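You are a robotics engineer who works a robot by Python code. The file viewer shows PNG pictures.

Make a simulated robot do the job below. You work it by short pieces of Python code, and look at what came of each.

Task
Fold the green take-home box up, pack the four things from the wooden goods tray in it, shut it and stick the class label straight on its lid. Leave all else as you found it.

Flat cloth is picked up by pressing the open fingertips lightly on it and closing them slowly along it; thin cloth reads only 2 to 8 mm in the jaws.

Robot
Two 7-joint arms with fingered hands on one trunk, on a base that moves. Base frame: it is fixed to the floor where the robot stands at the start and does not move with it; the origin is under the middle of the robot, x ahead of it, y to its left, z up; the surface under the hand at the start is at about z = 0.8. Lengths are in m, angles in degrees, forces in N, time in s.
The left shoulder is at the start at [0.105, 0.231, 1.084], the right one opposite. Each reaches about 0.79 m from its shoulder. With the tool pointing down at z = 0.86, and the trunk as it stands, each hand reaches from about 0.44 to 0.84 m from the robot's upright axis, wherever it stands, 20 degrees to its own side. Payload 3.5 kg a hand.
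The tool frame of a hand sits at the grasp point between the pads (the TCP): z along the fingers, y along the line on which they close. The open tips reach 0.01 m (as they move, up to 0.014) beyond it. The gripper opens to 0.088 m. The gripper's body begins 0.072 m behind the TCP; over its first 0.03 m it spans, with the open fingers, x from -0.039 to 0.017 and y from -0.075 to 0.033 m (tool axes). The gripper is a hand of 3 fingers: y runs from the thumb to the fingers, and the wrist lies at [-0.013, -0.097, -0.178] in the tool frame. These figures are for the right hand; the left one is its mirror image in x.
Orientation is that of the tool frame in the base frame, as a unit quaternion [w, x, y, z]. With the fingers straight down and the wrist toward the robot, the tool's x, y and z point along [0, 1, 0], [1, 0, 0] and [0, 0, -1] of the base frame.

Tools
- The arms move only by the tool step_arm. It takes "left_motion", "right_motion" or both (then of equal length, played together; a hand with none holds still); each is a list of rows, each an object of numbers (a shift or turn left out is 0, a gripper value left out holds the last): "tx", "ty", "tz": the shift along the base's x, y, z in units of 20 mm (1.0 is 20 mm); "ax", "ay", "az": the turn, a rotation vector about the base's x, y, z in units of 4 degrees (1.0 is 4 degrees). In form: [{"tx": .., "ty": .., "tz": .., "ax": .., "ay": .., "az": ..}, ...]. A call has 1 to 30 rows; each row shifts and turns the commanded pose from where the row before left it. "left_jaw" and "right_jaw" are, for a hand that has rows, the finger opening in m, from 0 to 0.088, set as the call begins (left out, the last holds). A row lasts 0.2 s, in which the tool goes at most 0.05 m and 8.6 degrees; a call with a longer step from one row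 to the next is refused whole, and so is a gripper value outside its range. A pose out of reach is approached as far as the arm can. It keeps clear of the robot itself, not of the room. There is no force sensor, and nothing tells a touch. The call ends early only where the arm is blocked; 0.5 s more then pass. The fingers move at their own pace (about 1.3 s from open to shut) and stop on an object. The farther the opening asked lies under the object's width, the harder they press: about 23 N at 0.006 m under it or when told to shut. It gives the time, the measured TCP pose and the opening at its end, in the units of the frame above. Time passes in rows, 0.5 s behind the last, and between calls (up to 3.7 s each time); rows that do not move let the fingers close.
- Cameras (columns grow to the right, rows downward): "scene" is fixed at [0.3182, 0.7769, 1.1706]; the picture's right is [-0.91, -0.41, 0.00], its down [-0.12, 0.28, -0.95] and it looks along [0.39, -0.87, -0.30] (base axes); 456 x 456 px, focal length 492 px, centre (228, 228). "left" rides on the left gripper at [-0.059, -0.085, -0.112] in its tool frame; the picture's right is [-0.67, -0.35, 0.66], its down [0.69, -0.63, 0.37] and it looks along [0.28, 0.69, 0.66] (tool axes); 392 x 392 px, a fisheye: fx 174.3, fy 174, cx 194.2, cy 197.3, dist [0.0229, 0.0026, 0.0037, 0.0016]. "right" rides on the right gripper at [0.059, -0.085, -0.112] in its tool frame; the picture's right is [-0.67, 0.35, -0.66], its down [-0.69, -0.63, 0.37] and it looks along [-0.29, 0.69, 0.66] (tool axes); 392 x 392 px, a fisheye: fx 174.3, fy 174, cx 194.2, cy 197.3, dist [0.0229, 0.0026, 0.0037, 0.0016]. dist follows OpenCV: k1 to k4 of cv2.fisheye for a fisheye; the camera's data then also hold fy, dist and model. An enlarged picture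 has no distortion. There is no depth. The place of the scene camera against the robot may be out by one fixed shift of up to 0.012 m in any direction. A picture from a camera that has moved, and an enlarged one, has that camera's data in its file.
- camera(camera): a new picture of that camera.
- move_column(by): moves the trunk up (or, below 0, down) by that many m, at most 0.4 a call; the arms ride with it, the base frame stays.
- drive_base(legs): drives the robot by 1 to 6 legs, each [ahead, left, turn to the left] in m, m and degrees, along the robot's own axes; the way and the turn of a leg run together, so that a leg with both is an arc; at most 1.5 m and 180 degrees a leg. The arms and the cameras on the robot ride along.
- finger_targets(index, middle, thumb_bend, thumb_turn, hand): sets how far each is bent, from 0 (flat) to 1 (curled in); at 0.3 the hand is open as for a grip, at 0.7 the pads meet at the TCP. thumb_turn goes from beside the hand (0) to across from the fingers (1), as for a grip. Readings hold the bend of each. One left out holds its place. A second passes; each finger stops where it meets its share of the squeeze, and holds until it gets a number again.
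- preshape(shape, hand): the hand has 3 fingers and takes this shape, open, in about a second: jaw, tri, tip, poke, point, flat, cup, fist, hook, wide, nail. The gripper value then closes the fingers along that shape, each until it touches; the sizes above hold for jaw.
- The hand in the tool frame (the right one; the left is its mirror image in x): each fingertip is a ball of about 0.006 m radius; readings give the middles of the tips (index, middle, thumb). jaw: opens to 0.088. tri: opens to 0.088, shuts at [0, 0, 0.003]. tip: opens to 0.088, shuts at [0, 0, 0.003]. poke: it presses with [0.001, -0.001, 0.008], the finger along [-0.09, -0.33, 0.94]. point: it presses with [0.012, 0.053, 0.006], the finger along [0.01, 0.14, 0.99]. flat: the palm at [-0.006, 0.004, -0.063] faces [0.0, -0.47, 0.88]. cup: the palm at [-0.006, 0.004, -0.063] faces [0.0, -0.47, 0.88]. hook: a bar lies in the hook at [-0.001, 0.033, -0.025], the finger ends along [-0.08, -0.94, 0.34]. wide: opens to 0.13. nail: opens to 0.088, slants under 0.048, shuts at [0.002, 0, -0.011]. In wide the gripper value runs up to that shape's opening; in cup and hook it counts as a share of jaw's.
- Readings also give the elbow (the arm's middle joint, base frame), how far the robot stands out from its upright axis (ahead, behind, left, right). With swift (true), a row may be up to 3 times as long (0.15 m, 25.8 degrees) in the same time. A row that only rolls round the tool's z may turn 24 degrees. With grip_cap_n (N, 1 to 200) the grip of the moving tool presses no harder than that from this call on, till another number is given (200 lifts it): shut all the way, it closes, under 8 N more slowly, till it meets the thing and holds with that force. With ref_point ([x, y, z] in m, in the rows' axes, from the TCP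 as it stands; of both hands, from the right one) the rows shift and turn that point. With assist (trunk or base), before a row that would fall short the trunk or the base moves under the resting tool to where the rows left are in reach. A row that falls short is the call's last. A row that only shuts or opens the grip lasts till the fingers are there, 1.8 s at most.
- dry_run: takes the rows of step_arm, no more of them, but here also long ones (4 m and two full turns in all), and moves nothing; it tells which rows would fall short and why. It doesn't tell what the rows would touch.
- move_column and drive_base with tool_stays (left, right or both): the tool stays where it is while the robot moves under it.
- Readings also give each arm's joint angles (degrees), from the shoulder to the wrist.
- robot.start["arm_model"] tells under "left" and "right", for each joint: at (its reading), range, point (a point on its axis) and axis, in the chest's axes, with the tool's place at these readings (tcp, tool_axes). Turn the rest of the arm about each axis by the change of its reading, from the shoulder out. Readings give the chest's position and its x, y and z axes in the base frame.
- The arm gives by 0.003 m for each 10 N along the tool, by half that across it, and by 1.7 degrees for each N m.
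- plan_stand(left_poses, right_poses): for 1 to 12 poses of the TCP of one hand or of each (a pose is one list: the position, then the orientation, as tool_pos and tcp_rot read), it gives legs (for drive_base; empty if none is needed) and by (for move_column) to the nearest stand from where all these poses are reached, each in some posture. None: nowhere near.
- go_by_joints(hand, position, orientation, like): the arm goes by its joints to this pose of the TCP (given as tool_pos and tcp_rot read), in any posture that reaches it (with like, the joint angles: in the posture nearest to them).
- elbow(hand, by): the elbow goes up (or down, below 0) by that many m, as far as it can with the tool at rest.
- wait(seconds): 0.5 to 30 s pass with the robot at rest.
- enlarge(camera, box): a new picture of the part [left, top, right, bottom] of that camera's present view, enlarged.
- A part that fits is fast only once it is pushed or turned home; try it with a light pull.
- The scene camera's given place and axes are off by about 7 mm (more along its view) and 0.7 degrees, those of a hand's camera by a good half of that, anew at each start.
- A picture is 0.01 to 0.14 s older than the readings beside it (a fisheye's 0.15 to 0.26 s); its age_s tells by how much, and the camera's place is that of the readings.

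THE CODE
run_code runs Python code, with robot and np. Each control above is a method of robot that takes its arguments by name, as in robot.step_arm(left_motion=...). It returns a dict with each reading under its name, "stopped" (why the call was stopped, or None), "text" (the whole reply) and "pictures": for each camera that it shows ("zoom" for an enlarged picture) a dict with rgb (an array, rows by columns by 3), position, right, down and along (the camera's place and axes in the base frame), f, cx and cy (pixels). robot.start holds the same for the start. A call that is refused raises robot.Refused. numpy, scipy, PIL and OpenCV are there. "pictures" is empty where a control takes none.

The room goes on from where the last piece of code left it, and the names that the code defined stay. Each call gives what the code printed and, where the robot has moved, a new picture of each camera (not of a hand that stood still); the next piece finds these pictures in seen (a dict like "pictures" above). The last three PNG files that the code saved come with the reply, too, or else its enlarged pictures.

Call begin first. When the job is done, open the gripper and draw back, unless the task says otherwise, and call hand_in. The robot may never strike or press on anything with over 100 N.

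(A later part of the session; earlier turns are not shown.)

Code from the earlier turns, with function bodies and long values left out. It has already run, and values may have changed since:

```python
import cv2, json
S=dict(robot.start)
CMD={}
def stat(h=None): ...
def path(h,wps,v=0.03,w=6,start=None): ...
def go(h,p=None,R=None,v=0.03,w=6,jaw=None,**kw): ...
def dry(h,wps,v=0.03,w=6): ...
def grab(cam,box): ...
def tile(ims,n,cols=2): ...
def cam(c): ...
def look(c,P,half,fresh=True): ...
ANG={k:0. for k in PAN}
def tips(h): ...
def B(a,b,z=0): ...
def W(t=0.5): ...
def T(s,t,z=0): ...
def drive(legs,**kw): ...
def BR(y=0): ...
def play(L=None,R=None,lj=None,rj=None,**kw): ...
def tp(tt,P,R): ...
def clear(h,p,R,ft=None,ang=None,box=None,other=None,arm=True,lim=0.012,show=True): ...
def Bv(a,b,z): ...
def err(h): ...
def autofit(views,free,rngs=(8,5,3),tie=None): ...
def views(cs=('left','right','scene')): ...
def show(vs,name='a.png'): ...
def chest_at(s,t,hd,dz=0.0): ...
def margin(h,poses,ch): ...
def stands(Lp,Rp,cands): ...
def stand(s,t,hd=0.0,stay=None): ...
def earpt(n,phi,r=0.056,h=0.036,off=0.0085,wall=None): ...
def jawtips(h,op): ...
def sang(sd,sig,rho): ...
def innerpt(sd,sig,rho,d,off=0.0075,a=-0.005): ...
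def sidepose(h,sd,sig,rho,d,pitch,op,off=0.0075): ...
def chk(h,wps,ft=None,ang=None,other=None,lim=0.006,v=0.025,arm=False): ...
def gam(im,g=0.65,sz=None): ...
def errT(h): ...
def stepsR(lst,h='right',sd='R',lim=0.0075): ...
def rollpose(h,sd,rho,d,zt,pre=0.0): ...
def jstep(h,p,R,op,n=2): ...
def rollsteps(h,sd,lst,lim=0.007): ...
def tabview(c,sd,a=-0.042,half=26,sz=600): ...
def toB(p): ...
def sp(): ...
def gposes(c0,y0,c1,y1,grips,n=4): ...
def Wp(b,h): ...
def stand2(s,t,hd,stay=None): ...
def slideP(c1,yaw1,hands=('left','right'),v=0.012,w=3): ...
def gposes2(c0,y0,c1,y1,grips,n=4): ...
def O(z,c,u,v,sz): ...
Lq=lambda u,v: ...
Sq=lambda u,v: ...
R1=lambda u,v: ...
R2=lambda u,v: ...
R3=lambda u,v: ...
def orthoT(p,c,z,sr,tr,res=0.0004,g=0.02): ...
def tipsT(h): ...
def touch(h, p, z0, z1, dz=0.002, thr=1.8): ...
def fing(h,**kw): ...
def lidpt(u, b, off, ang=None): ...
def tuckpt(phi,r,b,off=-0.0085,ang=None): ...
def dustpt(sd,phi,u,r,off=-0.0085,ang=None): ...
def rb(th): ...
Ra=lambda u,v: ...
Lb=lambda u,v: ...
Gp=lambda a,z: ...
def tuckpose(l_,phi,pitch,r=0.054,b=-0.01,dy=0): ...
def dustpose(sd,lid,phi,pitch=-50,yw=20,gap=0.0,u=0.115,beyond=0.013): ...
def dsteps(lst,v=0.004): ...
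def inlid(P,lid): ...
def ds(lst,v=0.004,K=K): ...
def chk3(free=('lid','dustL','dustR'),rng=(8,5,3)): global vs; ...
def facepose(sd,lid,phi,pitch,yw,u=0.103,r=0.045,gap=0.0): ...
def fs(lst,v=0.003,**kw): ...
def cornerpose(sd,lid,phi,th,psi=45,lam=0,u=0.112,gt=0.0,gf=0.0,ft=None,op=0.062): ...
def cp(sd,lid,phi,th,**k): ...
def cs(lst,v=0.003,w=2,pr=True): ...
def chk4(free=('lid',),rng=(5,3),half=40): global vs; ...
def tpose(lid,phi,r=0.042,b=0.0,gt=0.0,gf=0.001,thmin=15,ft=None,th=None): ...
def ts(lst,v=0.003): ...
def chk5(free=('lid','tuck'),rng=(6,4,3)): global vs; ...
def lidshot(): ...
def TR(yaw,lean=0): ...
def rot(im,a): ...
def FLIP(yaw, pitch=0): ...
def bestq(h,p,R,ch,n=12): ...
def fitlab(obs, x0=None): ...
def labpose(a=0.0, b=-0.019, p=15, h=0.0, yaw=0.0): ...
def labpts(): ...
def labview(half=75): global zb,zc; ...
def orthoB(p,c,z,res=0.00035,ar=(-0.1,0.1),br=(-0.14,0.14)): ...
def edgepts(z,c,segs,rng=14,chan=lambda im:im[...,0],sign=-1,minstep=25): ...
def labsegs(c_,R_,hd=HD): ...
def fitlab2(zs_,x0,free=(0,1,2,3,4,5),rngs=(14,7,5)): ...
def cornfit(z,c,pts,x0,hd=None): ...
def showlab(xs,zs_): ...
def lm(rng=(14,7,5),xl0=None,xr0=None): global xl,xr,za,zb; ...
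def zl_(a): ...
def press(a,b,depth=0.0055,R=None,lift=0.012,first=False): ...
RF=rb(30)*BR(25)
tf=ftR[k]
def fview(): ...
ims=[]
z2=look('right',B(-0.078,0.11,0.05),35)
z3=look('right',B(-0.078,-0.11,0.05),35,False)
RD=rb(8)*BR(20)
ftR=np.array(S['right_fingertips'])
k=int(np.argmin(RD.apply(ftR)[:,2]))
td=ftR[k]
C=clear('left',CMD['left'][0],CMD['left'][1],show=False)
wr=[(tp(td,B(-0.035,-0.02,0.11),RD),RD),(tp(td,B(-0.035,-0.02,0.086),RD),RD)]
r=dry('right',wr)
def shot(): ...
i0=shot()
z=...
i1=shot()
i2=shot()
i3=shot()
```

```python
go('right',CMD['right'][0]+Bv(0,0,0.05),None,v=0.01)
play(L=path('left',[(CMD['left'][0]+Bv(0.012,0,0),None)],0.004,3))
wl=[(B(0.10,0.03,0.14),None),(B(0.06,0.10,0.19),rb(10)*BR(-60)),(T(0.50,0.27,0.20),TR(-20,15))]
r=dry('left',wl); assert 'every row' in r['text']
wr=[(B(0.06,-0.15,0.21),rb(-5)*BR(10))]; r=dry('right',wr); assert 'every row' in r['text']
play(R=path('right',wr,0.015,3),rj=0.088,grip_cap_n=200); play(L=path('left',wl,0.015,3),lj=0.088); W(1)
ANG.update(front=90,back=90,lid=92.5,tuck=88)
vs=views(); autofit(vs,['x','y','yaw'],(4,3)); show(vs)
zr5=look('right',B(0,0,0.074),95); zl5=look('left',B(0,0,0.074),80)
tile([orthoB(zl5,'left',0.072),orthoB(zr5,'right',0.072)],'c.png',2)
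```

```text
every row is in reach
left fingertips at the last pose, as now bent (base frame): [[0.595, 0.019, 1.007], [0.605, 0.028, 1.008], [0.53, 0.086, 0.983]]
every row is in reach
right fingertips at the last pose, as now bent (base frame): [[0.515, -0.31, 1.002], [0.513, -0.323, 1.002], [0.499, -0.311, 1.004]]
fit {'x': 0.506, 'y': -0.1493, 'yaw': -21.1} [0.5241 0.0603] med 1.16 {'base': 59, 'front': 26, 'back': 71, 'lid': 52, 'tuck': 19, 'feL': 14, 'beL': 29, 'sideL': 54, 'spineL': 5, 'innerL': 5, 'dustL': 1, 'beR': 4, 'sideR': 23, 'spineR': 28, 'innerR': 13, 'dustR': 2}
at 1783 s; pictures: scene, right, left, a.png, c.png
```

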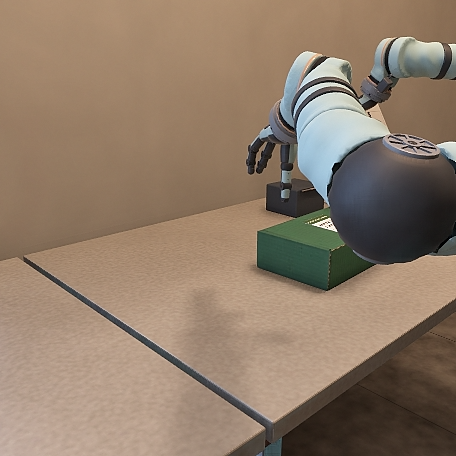

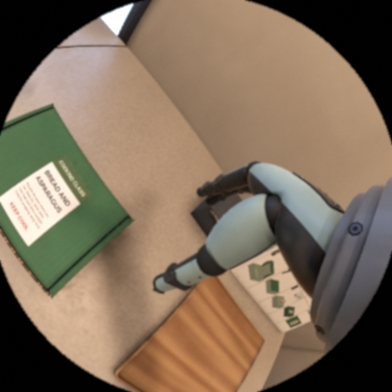

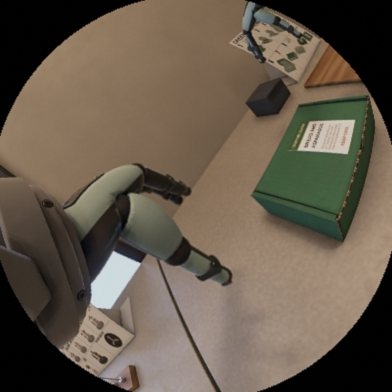

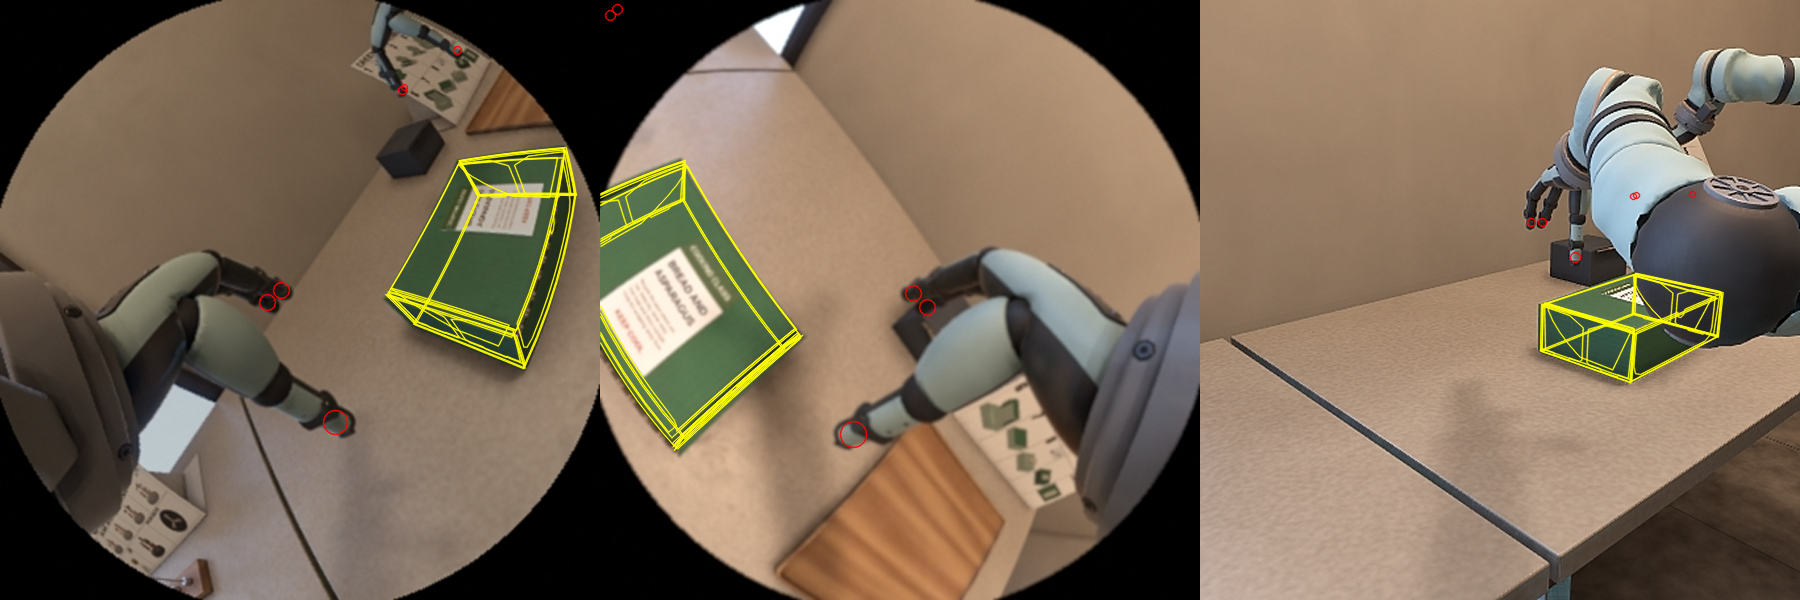

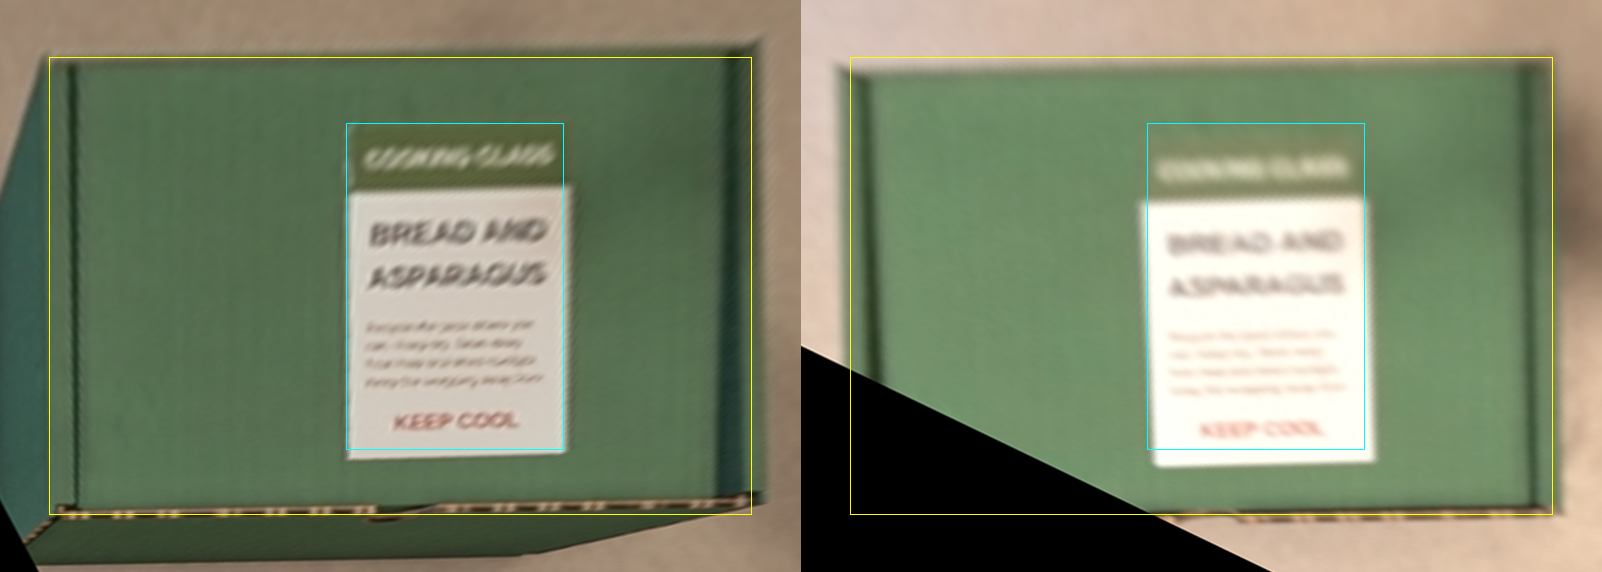

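```python
go('right',T(0.52,-0.20,0.24),TR(5,15),v=0.02)
drive([[-0.12,0,0]]); W(15); stat()
zs=look('scene',B(0,0,0.04),85); zr_=look('right',B(0,-0.02,0.05),75); zl_2=look('left',B(0,0.0,0.05),65)
tile([cv2.resize(gam(z['rgb'],0.8),(620,620),interpolation=cv2.INTER_CUBIC) for z in (zs,zr_,zl_2)],'b.png',3)
p0=robot.start['pictures']['scene']['rgb']; tile([p0,cam('scene')['rgb']],'c.png',2)
```

```text
None [-0.1677, 0.0724, -23.0]
left pos [0.4519 0.1015 0.9988] err mm [-0.6 -0.5  1. ] rot err [0. 0. 0.] open 0.0822 jaw q [55.2, 86.6, -22.5, 118.8, 91.1, -67.4, 50.4]
right pos [ 0.2866 -0.3384  1.0367] err mm [-2.  2.  0.] rot err [0. 0. 0.] open 0.0816 jaw q [111.0, 81.5, -78.0, 119.3, 84.7, -76.3, 89.5]
at 1809 s; pictures: scene, right, left, b.png, c.png
```

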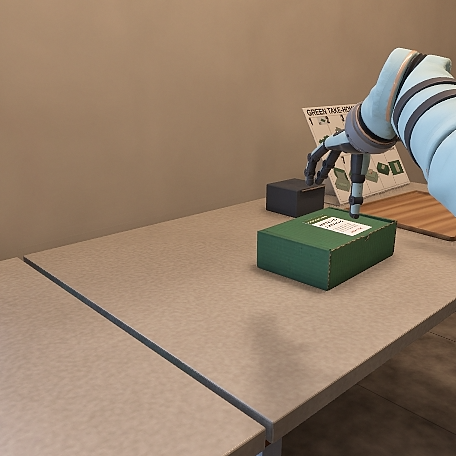

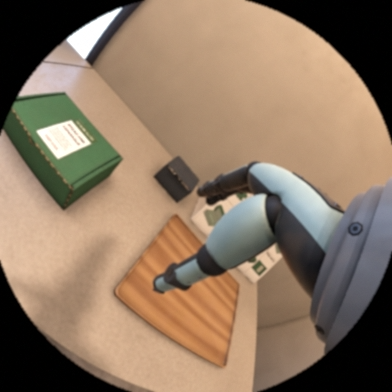

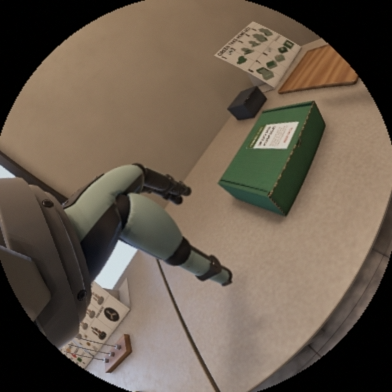

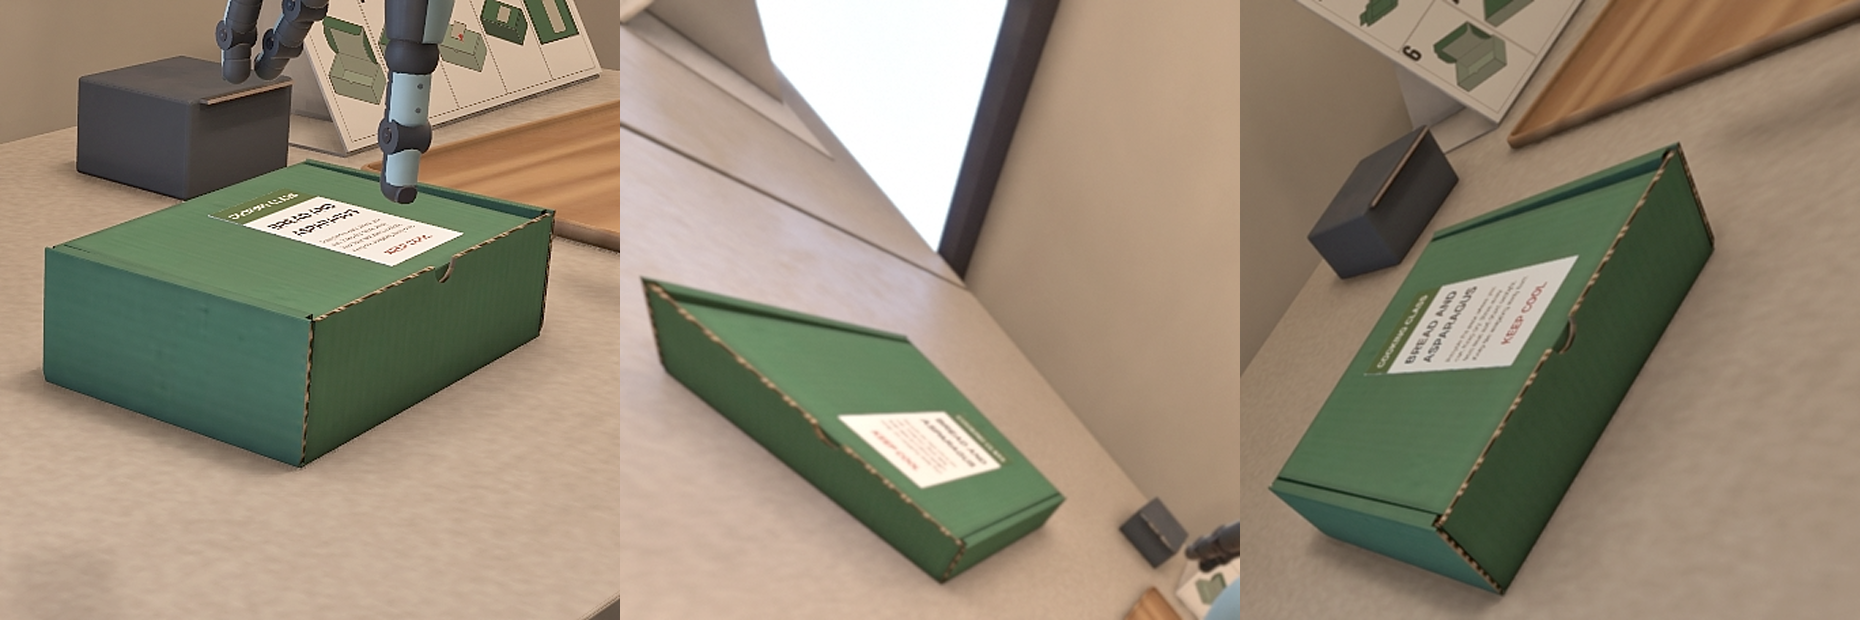

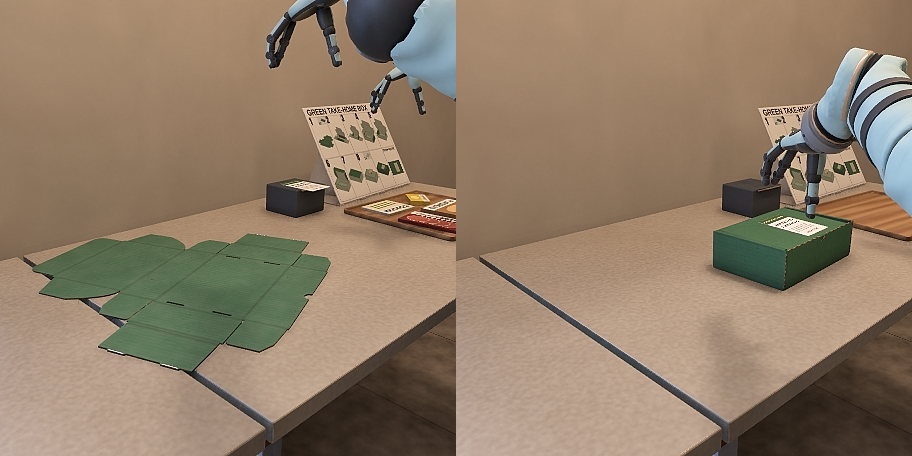

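Request:
hand_in()

```text
Handed in.
```

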